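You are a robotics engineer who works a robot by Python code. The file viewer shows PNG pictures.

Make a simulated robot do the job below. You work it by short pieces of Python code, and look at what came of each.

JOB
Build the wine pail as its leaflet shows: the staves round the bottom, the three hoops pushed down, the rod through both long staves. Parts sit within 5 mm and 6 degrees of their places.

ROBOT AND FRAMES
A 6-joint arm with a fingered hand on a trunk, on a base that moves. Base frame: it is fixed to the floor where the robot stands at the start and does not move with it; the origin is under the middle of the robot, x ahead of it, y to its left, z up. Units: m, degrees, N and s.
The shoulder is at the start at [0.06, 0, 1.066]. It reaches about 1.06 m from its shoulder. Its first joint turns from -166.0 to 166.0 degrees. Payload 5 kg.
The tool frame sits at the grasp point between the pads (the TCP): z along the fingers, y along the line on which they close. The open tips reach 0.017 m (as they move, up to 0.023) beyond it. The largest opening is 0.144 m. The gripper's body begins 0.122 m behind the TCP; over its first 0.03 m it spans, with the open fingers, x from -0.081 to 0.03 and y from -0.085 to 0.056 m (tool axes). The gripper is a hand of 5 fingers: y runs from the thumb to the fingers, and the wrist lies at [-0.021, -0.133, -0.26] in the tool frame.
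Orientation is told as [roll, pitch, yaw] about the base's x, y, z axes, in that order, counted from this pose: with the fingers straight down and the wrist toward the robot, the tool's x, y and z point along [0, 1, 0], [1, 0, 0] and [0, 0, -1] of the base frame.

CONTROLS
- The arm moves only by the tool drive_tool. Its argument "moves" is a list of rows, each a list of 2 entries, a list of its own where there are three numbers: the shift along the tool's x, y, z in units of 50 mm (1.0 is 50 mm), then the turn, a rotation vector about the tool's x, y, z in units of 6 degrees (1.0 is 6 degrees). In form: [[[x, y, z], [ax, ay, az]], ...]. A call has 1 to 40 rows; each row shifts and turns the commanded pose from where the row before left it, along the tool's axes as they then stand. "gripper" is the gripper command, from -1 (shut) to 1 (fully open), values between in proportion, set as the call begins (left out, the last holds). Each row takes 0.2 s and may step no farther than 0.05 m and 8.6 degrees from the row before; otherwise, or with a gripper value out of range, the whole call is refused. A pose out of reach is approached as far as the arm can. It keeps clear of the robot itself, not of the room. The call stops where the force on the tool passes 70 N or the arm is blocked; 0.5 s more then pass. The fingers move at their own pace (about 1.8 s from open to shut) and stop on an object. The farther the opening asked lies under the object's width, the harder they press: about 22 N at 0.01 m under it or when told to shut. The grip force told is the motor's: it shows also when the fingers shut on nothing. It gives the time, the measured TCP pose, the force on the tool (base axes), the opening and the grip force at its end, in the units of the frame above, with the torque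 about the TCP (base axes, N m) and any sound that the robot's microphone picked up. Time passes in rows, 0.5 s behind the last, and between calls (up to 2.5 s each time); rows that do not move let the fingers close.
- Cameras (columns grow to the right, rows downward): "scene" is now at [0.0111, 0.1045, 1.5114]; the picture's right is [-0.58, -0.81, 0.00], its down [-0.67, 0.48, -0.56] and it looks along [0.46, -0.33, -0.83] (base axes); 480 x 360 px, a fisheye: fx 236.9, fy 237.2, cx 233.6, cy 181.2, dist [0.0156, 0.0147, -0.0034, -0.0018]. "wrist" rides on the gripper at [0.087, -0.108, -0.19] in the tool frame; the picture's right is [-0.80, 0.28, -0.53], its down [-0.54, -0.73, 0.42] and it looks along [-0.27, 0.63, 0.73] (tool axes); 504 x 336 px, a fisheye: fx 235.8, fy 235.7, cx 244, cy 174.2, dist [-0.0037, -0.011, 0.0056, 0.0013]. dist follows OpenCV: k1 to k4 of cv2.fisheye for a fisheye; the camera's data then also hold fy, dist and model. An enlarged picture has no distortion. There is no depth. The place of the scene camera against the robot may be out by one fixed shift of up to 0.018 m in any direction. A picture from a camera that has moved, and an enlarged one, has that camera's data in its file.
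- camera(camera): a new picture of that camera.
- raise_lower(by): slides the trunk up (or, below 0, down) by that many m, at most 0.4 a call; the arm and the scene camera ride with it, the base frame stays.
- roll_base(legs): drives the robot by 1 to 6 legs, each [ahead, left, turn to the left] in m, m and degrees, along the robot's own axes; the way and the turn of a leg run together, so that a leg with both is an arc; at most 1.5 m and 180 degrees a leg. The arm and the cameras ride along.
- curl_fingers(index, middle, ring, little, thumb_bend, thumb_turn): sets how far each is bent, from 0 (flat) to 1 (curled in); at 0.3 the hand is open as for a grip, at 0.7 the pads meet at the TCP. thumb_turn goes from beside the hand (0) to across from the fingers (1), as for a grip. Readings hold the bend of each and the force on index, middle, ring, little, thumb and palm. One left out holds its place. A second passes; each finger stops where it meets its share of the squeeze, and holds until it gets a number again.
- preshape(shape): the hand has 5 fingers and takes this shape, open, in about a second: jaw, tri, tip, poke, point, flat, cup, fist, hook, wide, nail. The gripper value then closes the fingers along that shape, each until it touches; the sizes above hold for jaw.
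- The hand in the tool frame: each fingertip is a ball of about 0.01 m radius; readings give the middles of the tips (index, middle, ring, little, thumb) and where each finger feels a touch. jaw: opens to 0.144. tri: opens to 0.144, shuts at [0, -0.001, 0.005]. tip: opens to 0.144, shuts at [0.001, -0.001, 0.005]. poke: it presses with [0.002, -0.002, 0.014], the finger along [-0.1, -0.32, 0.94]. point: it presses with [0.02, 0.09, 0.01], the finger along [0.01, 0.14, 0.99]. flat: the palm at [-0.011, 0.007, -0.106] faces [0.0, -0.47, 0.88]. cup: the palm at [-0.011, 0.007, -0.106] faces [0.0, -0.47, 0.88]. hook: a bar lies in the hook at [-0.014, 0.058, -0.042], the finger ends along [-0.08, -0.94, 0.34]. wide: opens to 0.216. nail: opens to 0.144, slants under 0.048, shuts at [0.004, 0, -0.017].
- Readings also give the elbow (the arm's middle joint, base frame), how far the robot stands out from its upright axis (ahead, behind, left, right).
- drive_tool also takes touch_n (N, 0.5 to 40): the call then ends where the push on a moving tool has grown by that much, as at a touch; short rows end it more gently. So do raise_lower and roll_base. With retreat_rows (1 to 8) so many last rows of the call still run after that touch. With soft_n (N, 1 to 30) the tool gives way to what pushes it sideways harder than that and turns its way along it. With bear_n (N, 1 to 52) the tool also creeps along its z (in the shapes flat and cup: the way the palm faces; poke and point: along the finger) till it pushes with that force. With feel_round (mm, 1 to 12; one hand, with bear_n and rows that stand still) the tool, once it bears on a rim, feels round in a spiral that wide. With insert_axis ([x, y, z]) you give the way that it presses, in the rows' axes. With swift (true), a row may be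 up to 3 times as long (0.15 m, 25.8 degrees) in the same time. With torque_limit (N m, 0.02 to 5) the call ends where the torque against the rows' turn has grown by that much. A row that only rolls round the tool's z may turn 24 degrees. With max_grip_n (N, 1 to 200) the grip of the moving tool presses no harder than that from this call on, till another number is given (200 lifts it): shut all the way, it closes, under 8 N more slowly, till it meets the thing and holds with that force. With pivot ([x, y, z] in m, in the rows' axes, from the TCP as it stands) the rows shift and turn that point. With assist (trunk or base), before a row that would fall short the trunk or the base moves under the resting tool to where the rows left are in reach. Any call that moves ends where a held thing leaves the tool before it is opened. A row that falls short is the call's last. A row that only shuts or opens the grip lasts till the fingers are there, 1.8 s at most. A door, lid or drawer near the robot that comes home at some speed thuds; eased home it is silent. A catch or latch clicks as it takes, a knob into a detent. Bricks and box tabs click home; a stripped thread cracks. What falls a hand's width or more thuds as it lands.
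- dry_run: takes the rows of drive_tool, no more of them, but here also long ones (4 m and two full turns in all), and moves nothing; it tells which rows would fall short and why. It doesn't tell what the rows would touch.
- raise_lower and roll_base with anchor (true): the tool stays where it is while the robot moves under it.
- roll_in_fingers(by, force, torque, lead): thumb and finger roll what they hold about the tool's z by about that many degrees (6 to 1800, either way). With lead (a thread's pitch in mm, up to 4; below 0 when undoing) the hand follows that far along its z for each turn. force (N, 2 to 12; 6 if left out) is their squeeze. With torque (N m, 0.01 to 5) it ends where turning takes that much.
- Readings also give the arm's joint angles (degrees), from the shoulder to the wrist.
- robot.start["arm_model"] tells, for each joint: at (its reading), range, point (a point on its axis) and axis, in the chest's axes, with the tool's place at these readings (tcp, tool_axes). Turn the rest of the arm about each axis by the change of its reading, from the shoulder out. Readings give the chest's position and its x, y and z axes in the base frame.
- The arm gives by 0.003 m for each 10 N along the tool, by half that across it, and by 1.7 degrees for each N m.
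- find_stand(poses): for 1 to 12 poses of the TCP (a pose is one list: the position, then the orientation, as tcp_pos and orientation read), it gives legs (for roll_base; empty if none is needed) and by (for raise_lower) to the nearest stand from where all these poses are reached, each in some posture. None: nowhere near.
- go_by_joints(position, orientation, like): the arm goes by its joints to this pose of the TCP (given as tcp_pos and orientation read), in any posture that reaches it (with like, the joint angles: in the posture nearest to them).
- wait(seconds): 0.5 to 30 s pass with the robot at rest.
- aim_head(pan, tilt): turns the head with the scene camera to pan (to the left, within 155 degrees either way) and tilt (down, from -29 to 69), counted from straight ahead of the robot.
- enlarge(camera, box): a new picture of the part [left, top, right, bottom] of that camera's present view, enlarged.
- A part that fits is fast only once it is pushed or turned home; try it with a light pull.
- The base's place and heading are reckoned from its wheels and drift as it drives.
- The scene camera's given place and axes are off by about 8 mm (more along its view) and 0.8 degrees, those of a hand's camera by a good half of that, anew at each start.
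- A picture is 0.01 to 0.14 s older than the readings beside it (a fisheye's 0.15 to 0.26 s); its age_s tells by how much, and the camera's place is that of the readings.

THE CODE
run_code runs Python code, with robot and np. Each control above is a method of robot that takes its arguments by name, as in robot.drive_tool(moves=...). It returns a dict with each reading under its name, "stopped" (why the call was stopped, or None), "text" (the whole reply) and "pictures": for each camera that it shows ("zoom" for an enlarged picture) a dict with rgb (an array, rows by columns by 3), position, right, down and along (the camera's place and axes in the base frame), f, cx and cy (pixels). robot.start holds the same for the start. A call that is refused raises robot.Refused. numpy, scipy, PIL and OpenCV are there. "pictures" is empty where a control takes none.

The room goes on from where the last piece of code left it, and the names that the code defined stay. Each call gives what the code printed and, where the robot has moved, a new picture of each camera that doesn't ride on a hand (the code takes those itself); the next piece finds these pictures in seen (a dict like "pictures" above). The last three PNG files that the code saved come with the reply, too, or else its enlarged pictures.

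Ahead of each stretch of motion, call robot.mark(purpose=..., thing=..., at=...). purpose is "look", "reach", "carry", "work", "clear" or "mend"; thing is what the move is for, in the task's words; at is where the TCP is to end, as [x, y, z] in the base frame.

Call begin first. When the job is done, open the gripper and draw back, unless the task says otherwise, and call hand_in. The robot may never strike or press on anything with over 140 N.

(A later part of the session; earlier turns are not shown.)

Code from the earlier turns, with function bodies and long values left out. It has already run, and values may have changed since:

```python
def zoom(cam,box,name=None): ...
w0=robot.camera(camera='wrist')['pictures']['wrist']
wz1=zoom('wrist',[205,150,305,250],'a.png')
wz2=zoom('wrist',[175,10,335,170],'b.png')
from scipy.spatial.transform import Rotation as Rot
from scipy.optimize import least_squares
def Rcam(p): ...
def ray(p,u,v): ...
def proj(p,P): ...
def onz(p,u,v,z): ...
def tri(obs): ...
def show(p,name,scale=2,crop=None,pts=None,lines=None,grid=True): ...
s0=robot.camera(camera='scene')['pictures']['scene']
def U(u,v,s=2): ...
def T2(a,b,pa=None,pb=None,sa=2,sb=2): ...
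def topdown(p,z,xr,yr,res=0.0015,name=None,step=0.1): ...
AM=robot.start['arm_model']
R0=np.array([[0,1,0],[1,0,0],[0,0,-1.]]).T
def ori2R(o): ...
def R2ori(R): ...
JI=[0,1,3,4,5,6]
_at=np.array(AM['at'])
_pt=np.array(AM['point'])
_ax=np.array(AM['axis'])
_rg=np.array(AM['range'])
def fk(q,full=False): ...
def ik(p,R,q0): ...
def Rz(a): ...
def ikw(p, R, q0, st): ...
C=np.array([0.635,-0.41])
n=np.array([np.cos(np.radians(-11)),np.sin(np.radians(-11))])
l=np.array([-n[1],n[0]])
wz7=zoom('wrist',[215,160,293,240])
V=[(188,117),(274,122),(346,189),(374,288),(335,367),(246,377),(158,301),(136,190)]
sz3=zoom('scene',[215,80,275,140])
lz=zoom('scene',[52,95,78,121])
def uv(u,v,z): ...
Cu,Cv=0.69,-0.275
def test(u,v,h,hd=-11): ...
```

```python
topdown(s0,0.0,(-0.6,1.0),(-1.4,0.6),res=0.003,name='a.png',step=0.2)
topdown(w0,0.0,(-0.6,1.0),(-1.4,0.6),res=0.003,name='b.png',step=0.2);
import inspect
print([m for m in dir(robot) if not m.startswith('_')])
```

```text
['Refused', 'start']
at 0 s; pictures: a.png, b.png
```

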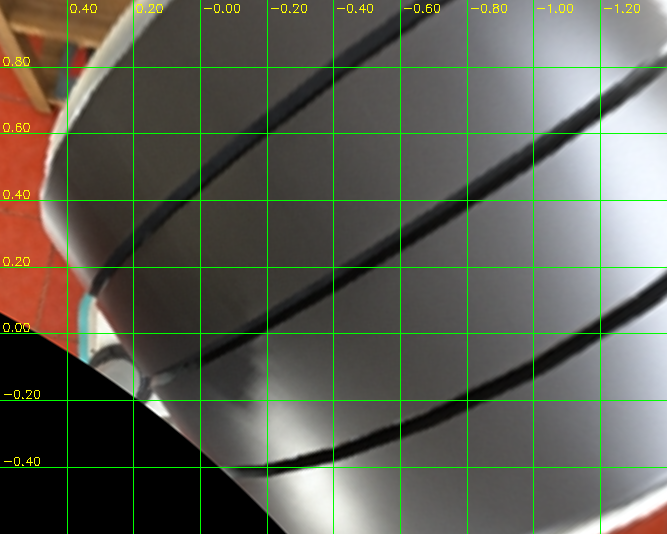

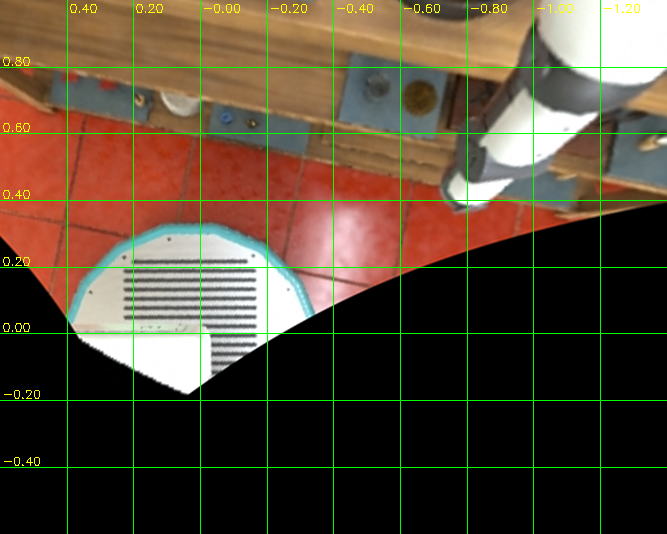

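```python
LOG=[];PICS={}
def brief(r):
    keys=['stopped','clock','tcp_pos','orientation','contact_force','wrist_torque','gripper_width','finger_force','joint angles','chest position']
    print({k:r.get(k) for k in keys})
    for k in r:
        if k not in robot.start and k not in ('pictures',): print('  ',k,':',r[k])
S=robot.start
def upd(r,quiet=False):
    global S
    S=r;LOG.append({k:v for k,v in r.items() if k!='pictures'})
    if not quiet: brief(r)
    return r
robot.mark(purpose='reach',thing='long stave',at=[0.43,-0.57,1.17])
r=upd(robot.roll_base(legs=[[0.118,-0.232,-11.3]]))
print(r['text'])
```

```text
{'stopped': None, 'clock': 2.0, 'tcp_pos': [0.4141, -0.5657, 1.0916], 'orientation': [0.0, 0.0, -11.5], 'contact_force': [0.2, 0.0, 0.0], 'wrist_torque': [-0.02, -0.01, 0.01], 'gripper_width': 0.1436, 'finger_force': 0.1, 'joint angles': [55.9, -18.7, 0.0, 122.8, 16.8, 68.9, -89.2], 'chest position': [0.0926, -0.2413, 1.0659]}
clock: 2.0
tcp_pos: [0.4141, -0.5657, 1.0916]
orientation: [0.0, 0.0, -11.5]
contact_force: [0.2, 0.0, 0.0]
wrist_torque: [-0.02, -0.01, 0.01]
gripper_width: 0.1436
finger_force: 0.1
shape: jaw
bend: [0.3, 0.3, 0.3, 0.3, 0.3, 0.97]
finger forces: [0.0, 0.0, 0.1, 0.1, 0.0, 0.0]
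fingertips: [[0.0089, 0.0809, 0.005], [-0.0156, 0.082, 0.0063], [-0.0388, 0.0832, 0.0003], [-0.061, 0.0801, -0.026], [0.001, -0.0828, 0.0031]]
joint angles: [55.9, -18.7, 0.0, 122.8, 16.8, 68.9, -89.2]
elbow: [0.1232, -0.1843, 1.4149]
trunk travel left (down, up): [-0.475, 0.115]
robot x, y, heading: [0.0936, -0.2424, -11.6]
stands out: [0.486, 0.319, 0.319, 0.341]
chest position: [0.0926, -0.2413, 1.0659]
chest axes: [[0.98, -0.1992, 0.0001], [0.1992, 0.98, -0.0002], [0.0, 0.0002, 1.0]]
head pan, tilt: [-35.8, 55.7]
at 2 s; pictures: scene
```

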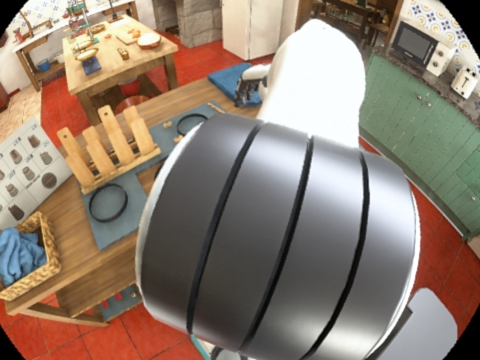

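```python
def cur():
    return np.array(S['tcp_pos']),ori2R(S['orientation'])
def snap(cam='wrist'):
    p=robot.camera(camera=cam)['pictures'][cam]
    p['tcp'],p['Rt']=cur();p['cam']=cam
    return p
def zat(base,P,half,name=None,scale=2):
    # enlarged picture round the world point P; half in px of the base picture
    u,v=proj(base,P)[0];H,W=base['rgb'].shape[:2]
    u=np.clip(u,half,W-half);v=np.clip(v,half,H-half)
    p=zoom(base['cam'],[int(u-half),int(v-half),int(u+half),int(v+half)])
    p['tcp'],p['Rt']=cur();p['cam']=base['cam']
    if name: show(p,name,scale)
    return p
w1=snap();show(w1,'a.png')
PICS['w1']=w1
PICS['w1_bot']=zat(w1,[0.629,-0.403,0.81],55,'b.png')
PICS['w1_rack']=zat(w1,[0.87,-0.25,0.93],75,'c.png')
```

```text
at 2 s; pictures: a.png, b.png, c.png
```

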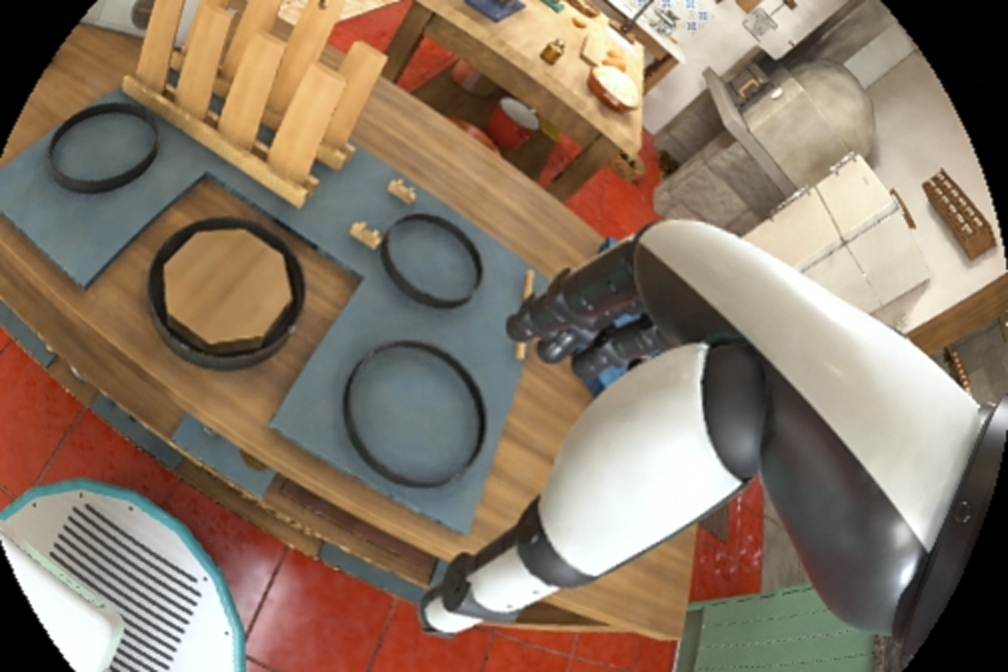

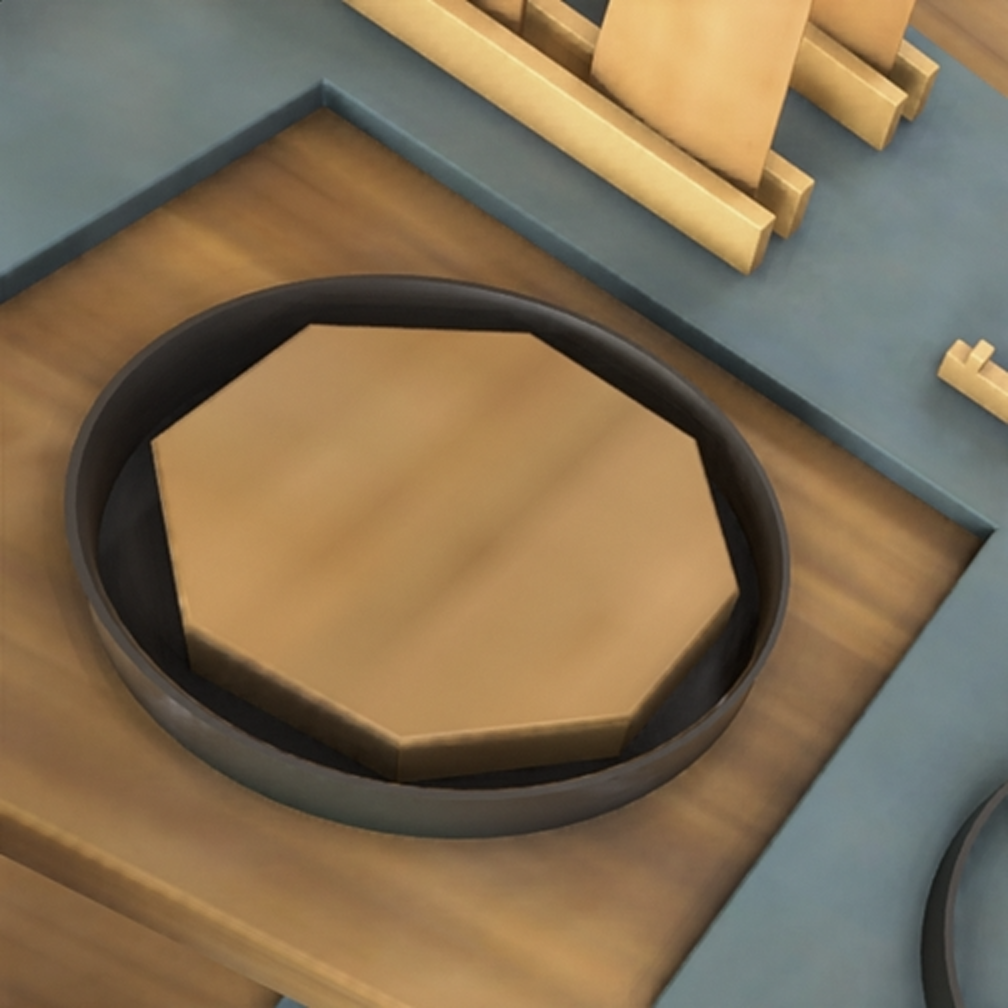

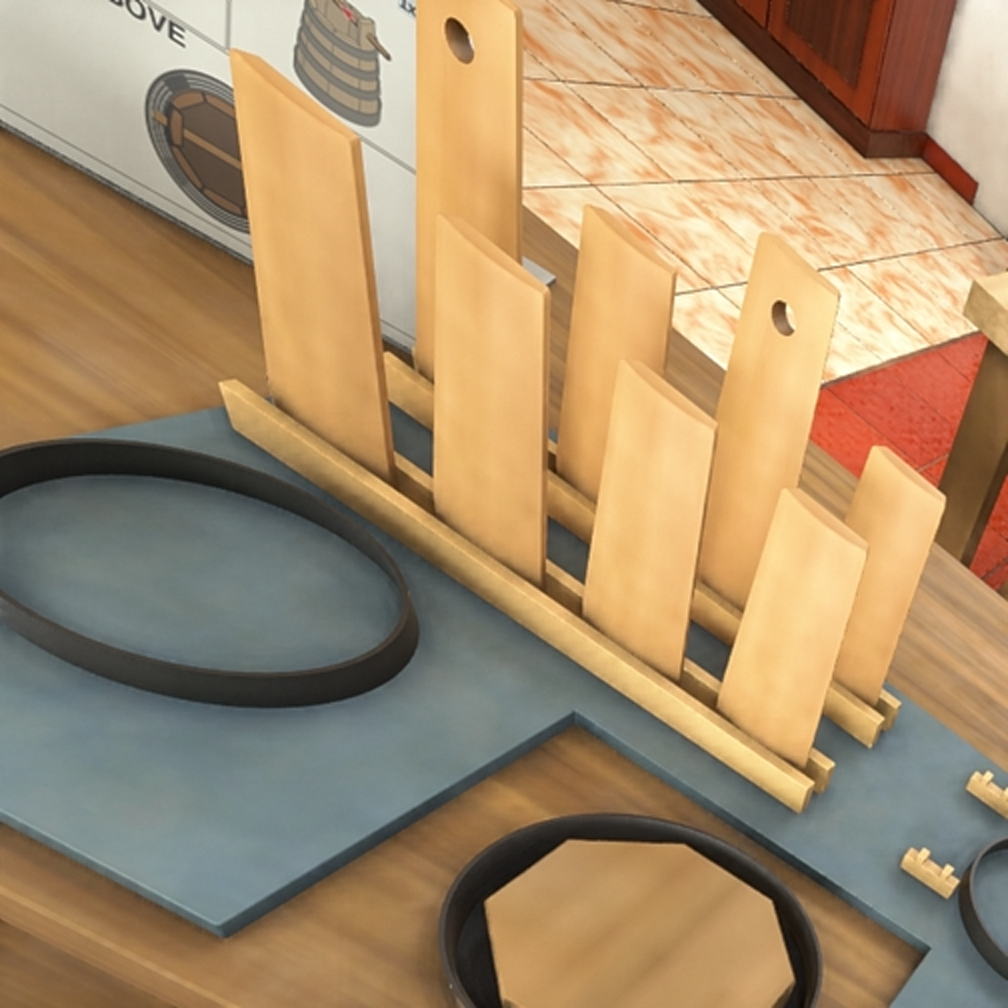

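```python
def zpx(base,u,v,half,name=None,scale=2):
    H,W=base['rgb'].shape[:2]
    u=np.clip(u,half,W-half);v=np.clip(v,half,H-half)
    p=zoom(base['cam'],[int(u-half),int(v-half),int(u+half),int(v+half)])
    p['tcp'],p['Rt']=cur();p['cam']=base['cam']
    if name: show(p,name,scale)
    return p
PICS['w1_rod']=zpx(w1,262,156,42,'a.png')
PICS['w1_h2']=zpx(w1,208,206,45,'b.png')
PICS['w1_h3']=zpx(w1,210,125,45,'c.png')
PICS['w1_h1']=zpx(w1,55,73,42)
s1=snap('scene');PICS['s1']=s1
PICS['s1_rack']=zpx(s1,110,148,55)
PICS['s1_rod']=zpx(s1,205,115,40)
```

```text
at 2 s; pictures: a.png, b.png, c.png
```

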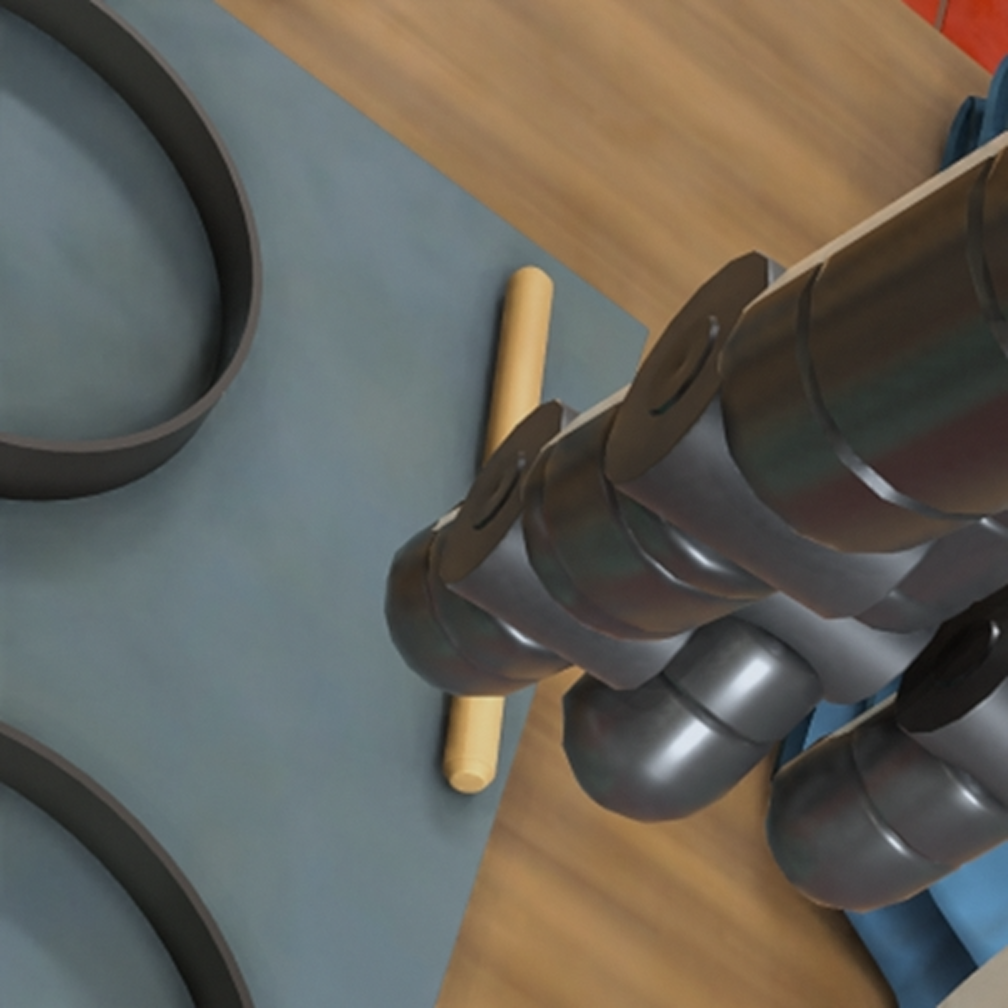

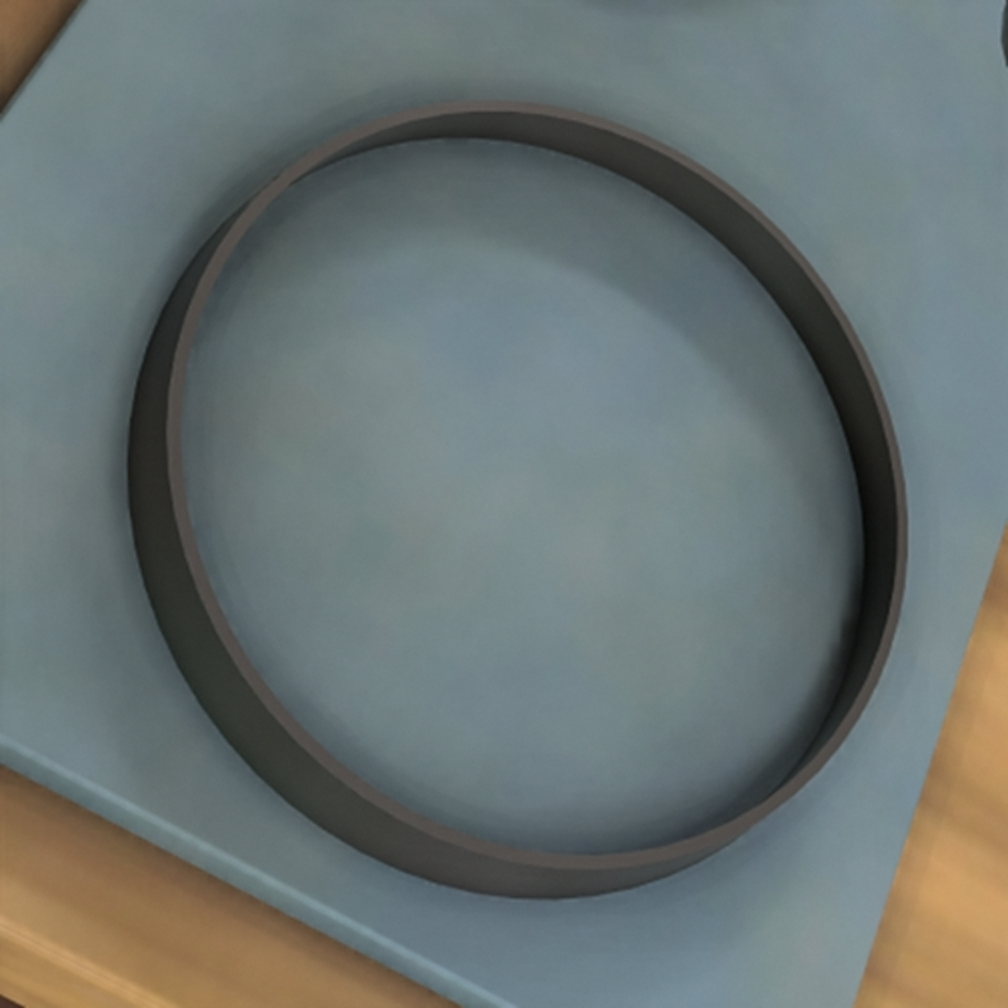

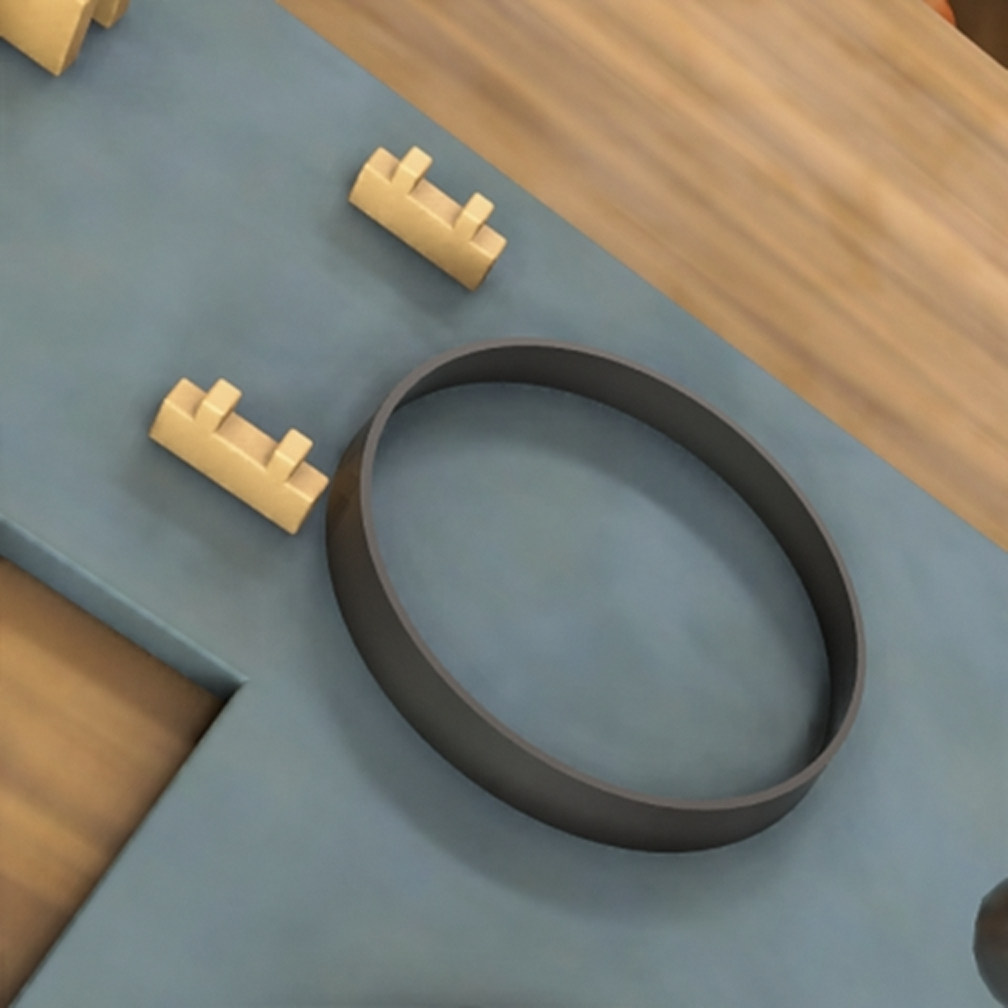

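```python
show(PICS['s1_rack'],'a.png');show(PICS['s1_rod'],'b.png')
Vb=[(309,324),(531,333),(696,439),(739,591),(629,716),(400,738),(187,624),(151,442)]
for sh in (0,):
    P=[]
    for (a,b) in zip(V,Vb):
        X,e=tri([(wz1,*a),(PICS['w1_bot'],*U(*b))]);P.append(X);print(X,e)
    P=np.array(P);print(P.mean(0),np.linalg.norm(P-P.mean(0),axis=1))
for nme,a,b in [('hole1',(478,263),(459,41)),('hole2',(714,516),(783,317)),('F1 topL',(333,304),(230,52)),('F1 topR',(406,377),(352,141)),('F2 topL',(465,443),(437,218)),('F2 topR',(537,516),(546,293)),('F3 topL',(594,575),(620,362)),('F3 topR',(665,642),(714,428)),('notch',(391,864),(575,711)),('rail',(136,553),(219,384))]:
    print(nme,*tri([(wz2,*U(*a)),(PICS['w1_rack'],*U(*b))]))
```

```text
[ 0.6267 -0.316   0.8643] [0.0009, 0.0009]
[ 0.6576 -0.3622  0.8645] [0.0009, 0.0009]
[ 0.6479 -0.4157  0.8637] [0.001, 0.001]
[ 0.6008 -0.4463  0.8648] [0.0012, 0.0012]
[ 0.5474 -0.4348  0.8641] [0.0008, 0.0008]
[ 0.5169 -0.3892  0.8645] [0.0004, 0.0004]
[ 0.5273 -0.3358  0.8631] [0.0006, 0.0006]
[ 0.5717 -0.3054  0.864 ] [0.0007, 0.0007]
[ 0.587  -0.3757  0.8641] [0.0716 0.0718 0.0729 0.0719 0.0712 0.0715 0.0719 0.0719]
hole1 [ 0.9152 -0.132   1.0378] [0.0013, 0.0013]
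hole2 [ 0.8825 -0.3004  1.038 ] [0.0004, 0.0004]
F1 topL [ 0.8263 -0.0925  1.0149] [0.002, 0.002]
F1 topR [ 0.8236 -0.1365  1.0136] [0.0012, 0.0012]
F2 topL [ 0.8112 -0.1752  1.0136] [0.0018, 0.0018]
F2 topR [ 0.8066 -0.2216  1.0138] [0.0, 0.0]
F3 topL [ 0.7954 -0.2592  1.0138] [0.0016, 0.0016]
F3 topR [ 0.7886 -0.3055  1.0157] [0.001, 0.001]
notch [ 0.7299 -0.2708  0.8444] [0.0005, 0.0005]
rail [ 0.7976 -0.0676  0.8646] [0.006, 0.006]
at 2 s; pictures: a.png, b.png
```

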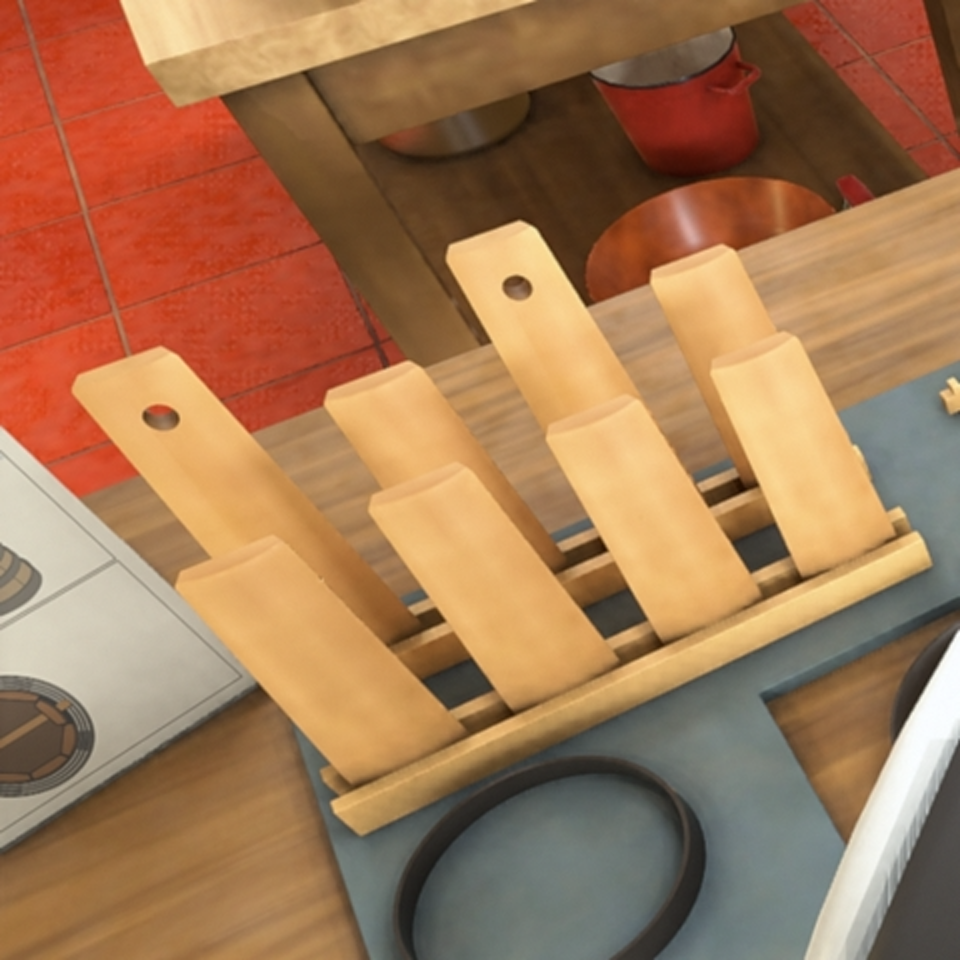

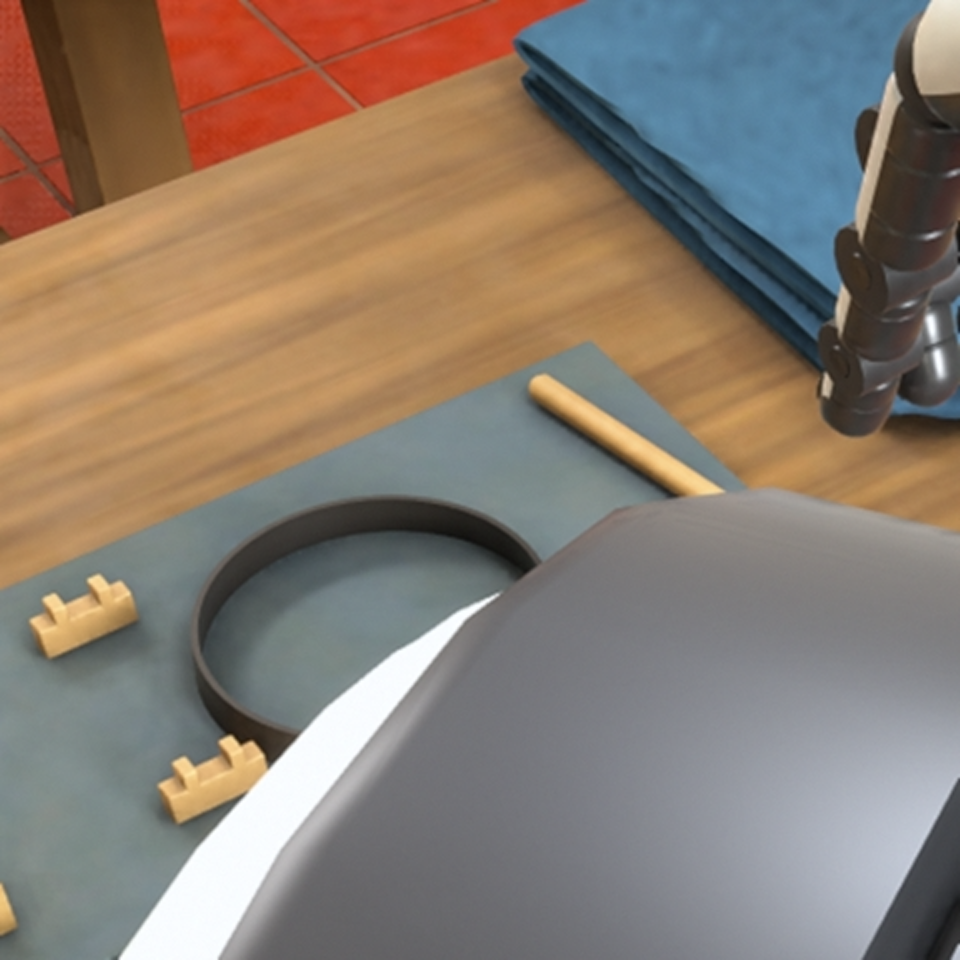

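```python
HD=-11.2
n=np.array([np.cos(np.radians(HD)),np.sin(np.radians(HD))]);l=np.array([-n[1],n[0]])
N3=np.r_[n,0];L3=np.r_[l,0];Z3=np.array([0,0,1.])
def touv(p): p=np.array(p);return np.stack([p[...,:2]@n,p[...,:2]@l,p[...,2]],-1)
def stand(h=None):
    c=S['chest position'];a=np.array(S['chest axes'])
    hd=S['robot x, y, heading'][2]
    return (c[0],c[1],hd,c[2] if h is None else h)
print(touv([0.587,-0.376,0.864]),touv([0.9152,-0.132,1.0378]),touv([0.8825,-0.3004,1.038]),touv([.825,-.1145,1.014]),touv(S['chest position']))
Cu,Cv,_=touv([0.587,-0.376,0.864])
def Rtool(yaw,lean=0,roll=0):
    # yaw from the table's normal; lean: tool's top leans toward tool +y; roll: top leans toward tool +x
    return ori2R([0,0,HD+yaw])@Rot.from_euler('x',lean,degrees=True).as_matrix()@Rot.from_euler('y',-roll,degrees=True).as_matrix()
print(Rtool(0,10,0)@[0,0,-1],Rtool(0,0,10)@[0,0,-1])
for h in (1.066,1.12,1.17):
    st=stand(h);print('h',h)
    q0,e=ikw(uv(0.8,-0.1,1.1),Rtool(0),_at,st)
    for nm,p,yw in [('B1',uv(.93,.048,1.05),0),('B1up',uv(.90,.04,1.25),0),('B2up',uv(.90,-.04,1.2),0),('H1',uv(.64,.03,.86),0),('H2',uv(.55,-.5,.86),0),('rod',uv(.8,-.6,.85),-90)]:
        q,e=ikw(p,Rtool(yw),q0,st);print('  ',nm,np.round(q[JI]),round(e,3))
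    for z in (1.0,1.07):
      for sg,mx in ((1,90),(-1,225)):
        q=q0.copy()
        for d in range(0,mx+1,15):
            yaw=sg*d;c=np.radians(yaw)
            q,e=ikw(uv(Cu-0.06*np.cos(c),Cv-0.06*np.sin(c),z),Rtool(yaw,4),q,st)
            if yaw in(0,90,-90,-180,-225) and not(sg==-1 and d==0): print('  ',(yaw,z),np.round(q[JI]),round(e,3))
```

```text
[ 0.6489 -0.2548  0.864 ] [0.9234 0.0483 1.0378] [ 0.924  -0.1233  1.038 ] [0.8315 0.0479 1.014 ] [ 0.1377 -0.2187  1.0659]
[ 0.1703 -0.0337  0.9848] [0.0337 0.1703 0.9848]
h 1.066
   B1 [-23.  35.  63. -33.  56.  15.] 0.0
   B1up [-23.  39.  29. -42.  93.  -7.] 0.0
   B2up [-16.  26.  57. -31.  73.  -3.] 0.0
   H1 [-37.   9. 132. -75.  26.  91.] 0.0
   H2 [  54.    7.  133.   55.   38. -118.] 0.0
   rod [ 23.  42.  81. -62.  59.  79.] 0.0
   (0, 1.0) [ 11. -24. 139.   2.  39. -29.] 0.0
   (90, 1.0) [  24.   14.   99.   -0.   99. -153.] 0.0
   (-90, 1.0) [-18.   5. 112. -60.  92.  92.] 0.0
   (-180, 1.0) [  1.  32.  74. -52. 136. 127.] 0.0
   (-225, 1.0) [ 13.  29.  79. -27. 126. 166.] 0.0
   (0, 1.07) [ 11. -27. 131.  -4.  51. -30.] 0.0
   (90, 1.07) [  24.   12.   93.   -6.  110. -153.] 0.0
   (-90, 1.07) [-18.   1. 105. -64. 103.  82.] 0.0
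   (-180, 1.07) [  1.  31.  66. -68. 156. 111.] 0.0
   (-225, 1.07) [ 13.  27.  72. -37. 141. 158.] 0.0
h 1.12
   B1 [-23.  36.  69. -33.  48.  21.] 0.0
   B1up [-23.  32.  48. -37.  78.   3.] 0.0
   B2up [-16.  24.  67. -28.  63.   2.] 0.0
   H1 [-37.  16. 132. -95.  24. 113.] 0.0
   H2 [  54.   15.  134.   69.   35. -132.] 0.0
   rod [ 23.  47.  81. -64.  55.  85.] 0.0
   (0, 1.0) [ 11. -19. 143.   9.  28. -31.] 0.0
   (90, 1.0) [  24.   18.  103.    4.   91. -153.] 0.0
   (-90, 1.0) [-18.   8. 116. -58.  84.  99.] 0.0
   (-180, 1.0) [  1.  34.  78. -45. 125. 135.] 0.0
   (-225, 1.0) [ 13.  31.  83. -22. 116. 170.] 0.0
   (0, 1.07) [ 11. -25. 137.   0.  42. -29.] 0.0
   (90, 1.07) [  24.   14.   98.   -1.  101. -153.] 0.0
   (-90, 1.07) [-18.   4. 110. -60.  95.  89.] 0.0
   (-180, 1.07) [  1.  32.  72. -55. 140. 125.] 0.0
   (-225, 1.07) [ 13.  28.  78. -29. 129. 165.] 0.0
h 1.17
   B1 [-23.  39.  73. -34.  42.  26.] 0.0
   B1up [-23.  29.  59. -35.  68.   8.] 0.0
   B2up [-16.  24.  74. -27.  55.   7.] 0.0
   H1 [ -37.   24.  132. -114.   25.  133.] 0.0
   H2 [ 54.  23. 134. -81. -34.  50.] 0.0
   rod [ 23.  52.  81. -66.  52.  91.] 0.0
   (0, 1.0) [ 11. -13. 147.  20.  18. -38.] 0.0
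   (90, 1.0) [  24.   22.  105.    8.   84. -154.] 0.0
   (-90, 1.0) [-18.  13. 118. -56.  77. 106.] 0.0
   (-180, 1.0) [  1.  37.  81. -40. 117. 140.] 0.0
   (-225, 1.0) [ 13.  34.  85. -18. 108. 172.] 0.0
   (0, 1.07) [ 11. -21. 142.   6.  32. -30.] 0.0
   (90, 1.07) [  24.   16.  102.    2.   94. -153.] 0.0
   (-90, 1.07) [-18.   7. 114. -58.  87.  96.] 0.0
   (-180, 1.07) [  1.  33.  77. -47. 129. 132.] 0.0
   (-225, 1.07) [ 13.  30.  82. -24. 119. 168.] 0.0
at 2 s; pictures: none, as the robot has not moved
```

```python
from scipy.spatial.transform import Slerp
from scipy.interpolate import PchipInterpolator
def poses2rows(p0,Rs0,poses):
    rows=[];p,R=np.array(p0,float),Rs0
    for pp,RR in poses:
        d=R.T@(np.array(pp)-p)/0.05
        w=np.degrees(Rot.from_matrix(R.T@RR).as_rotvec())/6
        rows.append([[round(float(x),5) for x in d],[round(float(x),5) for x in w]]);p,R=np.array(pp,float),RR
    return rows
def dense(way,blend=0.03,ds=0.002):
    # way: list of (pos,R); returns a finely sampled, corner-rounded path
    P=[np.array(way[0][0],float)];Q=[Rot.from_matrix(way[0][1]).as_quat()]
    for (a,Ra),(b,Rb) in zip(way[:-1],way[1:]):
        a=np.array(a,float);b=np.array(b,float)
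        ang=np.degrees(np.linalg.norm(Rot.from_matrix(Ra.T@Rb).as_rotvec()))
        m=max(1,int(np.ceil(max(np.linalg.norm(b-a),ang*0.05/8.6)/ds)))
        sl=Slerp([0,1],Rot.from_matrix([Ra,Rb]))
        for t in np.arange(1,m+1)/m:
            q=sl(t).as_quat()
            if q@Q[-1]<0:q=-q
            P.append(a+(b-a)*t);Q.append(q)
    P=np.array(P);Q=np.array(Q);k=int(blend/ds);Nn=len(P)
    if k>0 and len(way)>2:
        P2=P.copy();Q2=Q.copy()
        for i in range(Nn):
            kk=min(k,i,Nn-1-i);P2[i]=P[i-kk:i+kk+1].mean(0);Q2[i]=Q[i-kk:i+kk+1].mean(0)
        P,Q=P2,Q2/np.linalg.norm(Q2,axis=1)[:,None]
    return P,Q
def plan(way,v=0.035,w=7.5,blend=0.03,v0=0.012,v1=0.008,acc=0.012):
    P,Q=dense(way,blend)
    Rr=Rot.from_quat(Q)
    dl=np.linalg.norm(np.diff(P,axis=0),axis=1);da=np.degrees((Rr[:-1].inv()*Rr[1:]).magnitude())
    s=np.r_[0,np.cumsum(np.maximum(np.maximum(dl,da*v/w),1e-9))];Lt=s[-1]
    m=1
    while True:
        st=np.array([min(v,v0+acc*i,v1+acc*(m-1-i)) for i in range(m)])
        if st.sum()>=Lt-1e-9:break
        m+=1
    ss=np.minimum(np.cumsum(st)*Lt/st.sum(),Lt)
    sl=Slerp(s,Rr)
    return [(np.array([np.interp(x,s,P[:,i]) for i in range(3)]),sl(x).as_matrix()) for x in ss]
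CMD=[*cur()]
def dry(way,**k):
    rows=poses2rows(*cur(),way)
    r=robot.dry_run(moves=rows);return r['text']
way=[(uv(.8,-.1,1.1),Rtool(0))]
for yaw in (-45,-90,-135,-180,-225):
    c=np.radians(yaw);way+=[(uv(Cu-0.07*np.cos(c),Cv-0.07*np.sin(c),1.06),Rtool(yaw,2))]
    if yaw<=-180: way+=[(uv(Cu-0.055*np.cos(c),Cv-0.055*np.sin(c),0.995),Rtool(yaw,6.5)),(uv(Cu-0.07*np.cos(c),Cv-0.07*np.sin(c),1.09),Rtool(yaw,2))]
print(dry(way))
```

```text
would fall short: row 7, 8 (row 7: joint 5 at its end (1 is at the shoulder); short by 0.016 m and 1.0 degrees; another posture of the arm reaches the last pose; with assist the robot looks for a place from which the rows are in reach)
fingertips at the last pose, as now bent (base frame): [[0.573, -0.371, 1.082], [0.594, -0.357, 1.081], [0.612, -0.343, 1.087], [0.632, -0.332, 1.114], [0.672, -0.502, 1.09]]
at 2 s; pictures: scene
```

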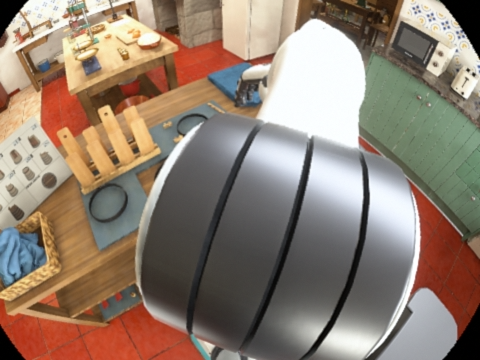

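```python
def drive(poses,gripper=None,quiet=False,extra=0,**k):
    global CMD
    rows=poses2rows(CMD[0],CMD[1],poses)+[[[0,0,0],[0,0,0]]]*extra
    if gripper is not None:k['gripper']=gripper
    assert len(rows)<=40,len(rows)
    r=upd(robot.drive_tool(moves=rows,**k),quiet)
    if r['stopped'] is None and not k.get('soft_n') and not k.get('bear_n'):
        if poses: CMD=[np.array(poses[-1][0],float),poses[-1][1]]
    else: CMD=[*cur()]
    p,R=cur()
    if not quiet: print('rows',len(rows),'uvz',touv(p),'err mm',(p-CMD[0])*1000,'deg',np.degrees(Rot.from_matrix(R@CMD[1].T).as_rotvec()))
    return r
def go(way,gripper=None,v=0.035,w=7.5,blend=0.03,v0=0.012,v1=0.008,acc=0.012,**k):
    return drive(plan([tuple(CMD)]+list(way),v=v,w=w,blend=blend,v0=v0,v1=v1,acc=acc),gripper,**k)
def hand():
    print({k:S.get(k) for k in ('shape','bend','finger forces','fingertips','gripper_width','finger_force')})
robot.mark(purpose='reach',thing='long stave',at=list(map(float,uv(.93,.048,1.05))))
r=upd(robot.raise_lower(by=0.05))
r=upd(robot.preshape(shape='tri'),True);hand()
CMD=[*cur()]
r=go([(uv(.64,-.30,1.13),Rtool(0))],gripper=-0.1);hand()
w2=snap();PICS['w2']=w2;show(w2,'a.png')
PICS['w2_bot']=zat(w2,[0.587,-0.376,0.855],52,'b.png')
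```

```text
{'stopped': None, 'clock': 3.2, 'tcp_pos': [0.4147, -0.5656, 1.142], 'orientation': [0.0, 0.0, -11.5], 'contact_force': [-0.6, -1.2, 0.2], 'wrist_torque': [0.05, -0.01, -0.01], 'gripper_width': 0.1436, 'finger_force': 0.0, 'joint angles': [55.9, -18.7, 0.0, 122.4, 16.6, 69.2, -89.1], 'chest position': [0.0936, -0.2424, 1.1126]}
{'shape': 'tri', 'bend': [0.31, 0.3, 0.94, 0.93, 0.31, 0.97], 'finger forces': [0.0, 0.0, 0.0, 0.1, 0.0, 0.0], 'fingertips': [[0.0119, 0.0806, 0.0055], [-0.0115, 0.0828, 0.0057], [-0.0357, -0.0091, -0.0762], [-0.0514, -0.0124, -0.0802], [0.001, -0.0828, 0.0031]], 'gripper_width': 0.1424, 'finger_force': 0.1}
{'stopped': None, 'clock': 6.5, 'tcp_pos': [0.567, -0.4167, 1.1286], 'orientation': [0.0, 0.1, -11.5], 'contact_force': [0.2, 0.4, -0.6], 'wrist_torque': [0.01, 0.0, 0.03], 'gripper_width': 0.0642, 'finger_force': 0.1, 'joint angles': [18.0, -19.9, 0.0, 125.2, 4.4, 46.9, -39.7], 'chest position': [0.0938, -0.242, 1.1127]}
   joints allow a turn about the tool's z of : [240.0, -100.0]
rows 9 uvz [ 0.6371 -0.2986  1.1286] err mm [-2.541   1.8965 -1.4   ] deg [ 0.0197  0.098  -0.3   ]
{'shape': 'tri', 'bend': [0.52, 0.52, 0.95, 0.96, 0.52, 1.0], 'finger forces': [0.0, 0.0, 0.0, 0.1, 0.1, 0.0], 'fingertips': [[0.012, 0.0428, 0.0059], [-0.0131, 0.0438, 0.0064], [-0.0348, -0.0103, -0.0773], [-0.0509, -0.0126, -0.0876], [0.0002, -0.0432, 0.0044]], 'gripper_width': 0.0642, 'finger_force': 0.1}
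at 7 s; pictures: scene, a.png, b.png
```

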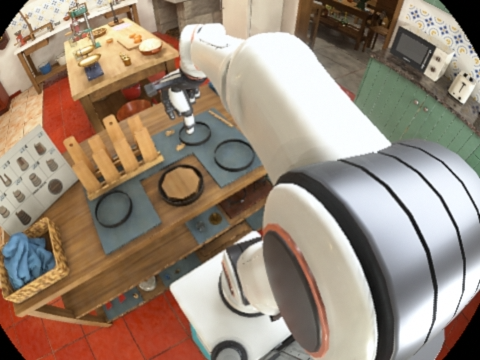

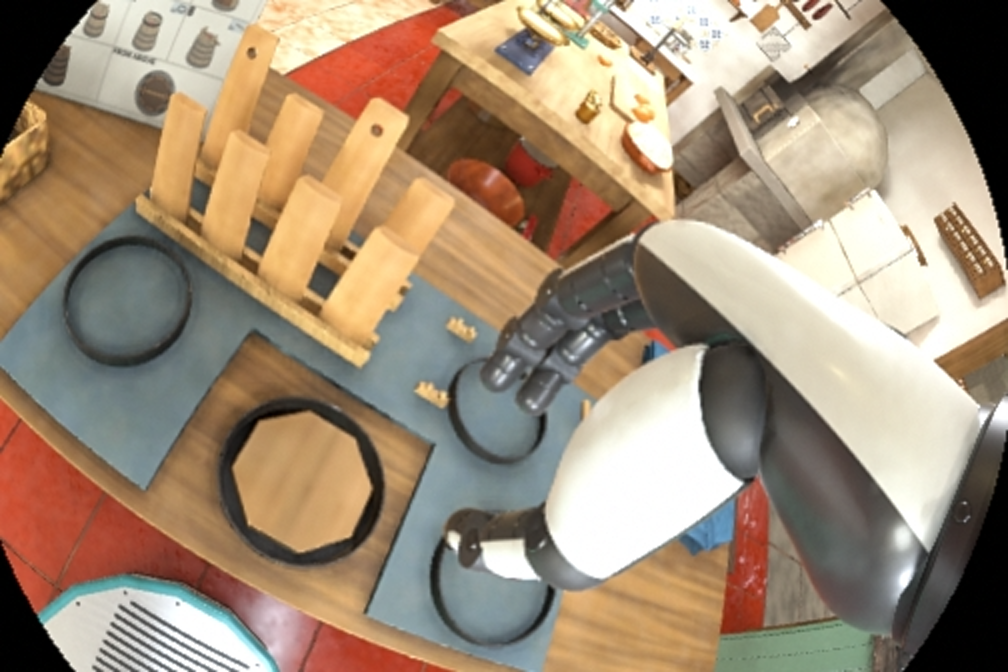

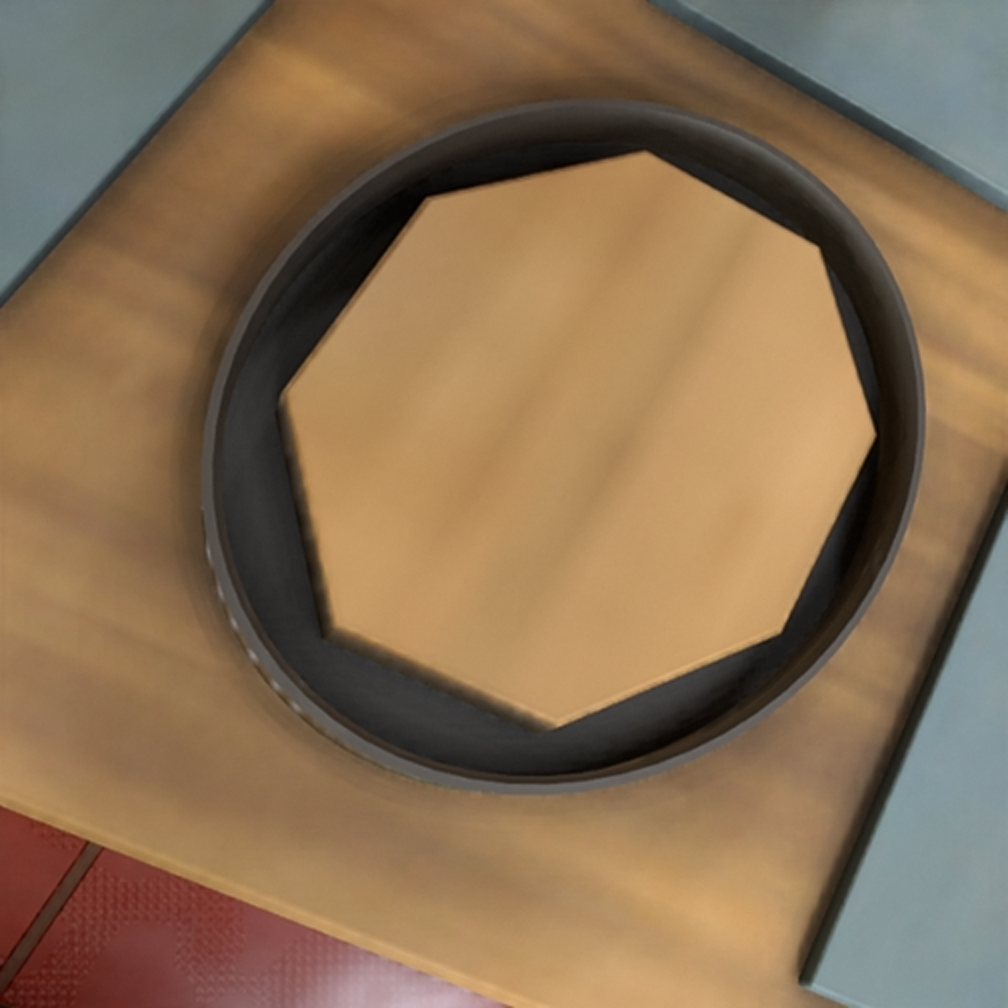

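```python
PICS['w2_rack']=zpx(w2,150,95,90,'a.png')
PICS['w2_B1']=zpx(w2,110,45,42)
PICS['w2_B3']=zpx(w2,190,85,42)
PICS['w2_h1']=zpx(w2,64,150,42)
PICS['w2_cr']=zpx(w2,215,190,42)
PICS['w2_fing']=zpx(w2,262,225,75)
s2=snap('scene');PICS['s2']=s2
PICS['s2_bot']=zpx(s2,181,185,40,'b.png')
PICS['s2_rack']=zpx(s2,113,158,55)
PICS['s2_hand']=zpx(s2,180,95,48,'c.png')
PICS['s2_right']=zpx(s2,212,140,48)
PICS['s2_h1']=zpx(s2,113,208,40)
print(S['text'])
```

```text
clock: 6.5
tcp_pos: [0.567, -0.4167, 1.1286]
orientation: [0.0, 0.1, -11.5]
contact_force: [0.2, 0.4, -0.6]
wrist_torque: [0.01, 0.0, 0.03]
gripper_width: 0.0642
finger_force: 0.1
shape: tri
bend: [0.52, 0.52, 0.95, 0.96, 0.52, 1.0]
finger forces: [0.0, 0.0, 0.0, 0.1, 0.1, 0.0]
fingertips: [[0.012, 0.0428, 0.0059], [-0.0131, 0.0438, 0.0064], [-0.0348, -0.0103, -0.0773], [-0.0509, -0.0126, -0.0876], [0.0002, -0.0432, 0.0044]]
joint angles: [18.0, -19.9, 0.0, 125.2, 4.4, 46.9, -39.7]
elbow: [0.078, -0.2142, 1.4613]
joints allow a turn about the tool's z of: [240.0, -100.0]
trunk travel left (down, up): [-0.525, 0.065]
robot x, y, heading: [0.0936, -0.2425, -11.6]
stands out: [0.592, 0.319, 0.319, 0.319]
chest position: [0.0938, -0.242, 1.1127]
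chest axes: [[0.98, -0.1989, -0.0002], [0.1989, 0.98, -0.0002], [0.0003, 0.0002, 1.0]]
head pan, tilt: [-35.8, 55.7]
at 7 s; pictures: a.png, b.png, c.png
```

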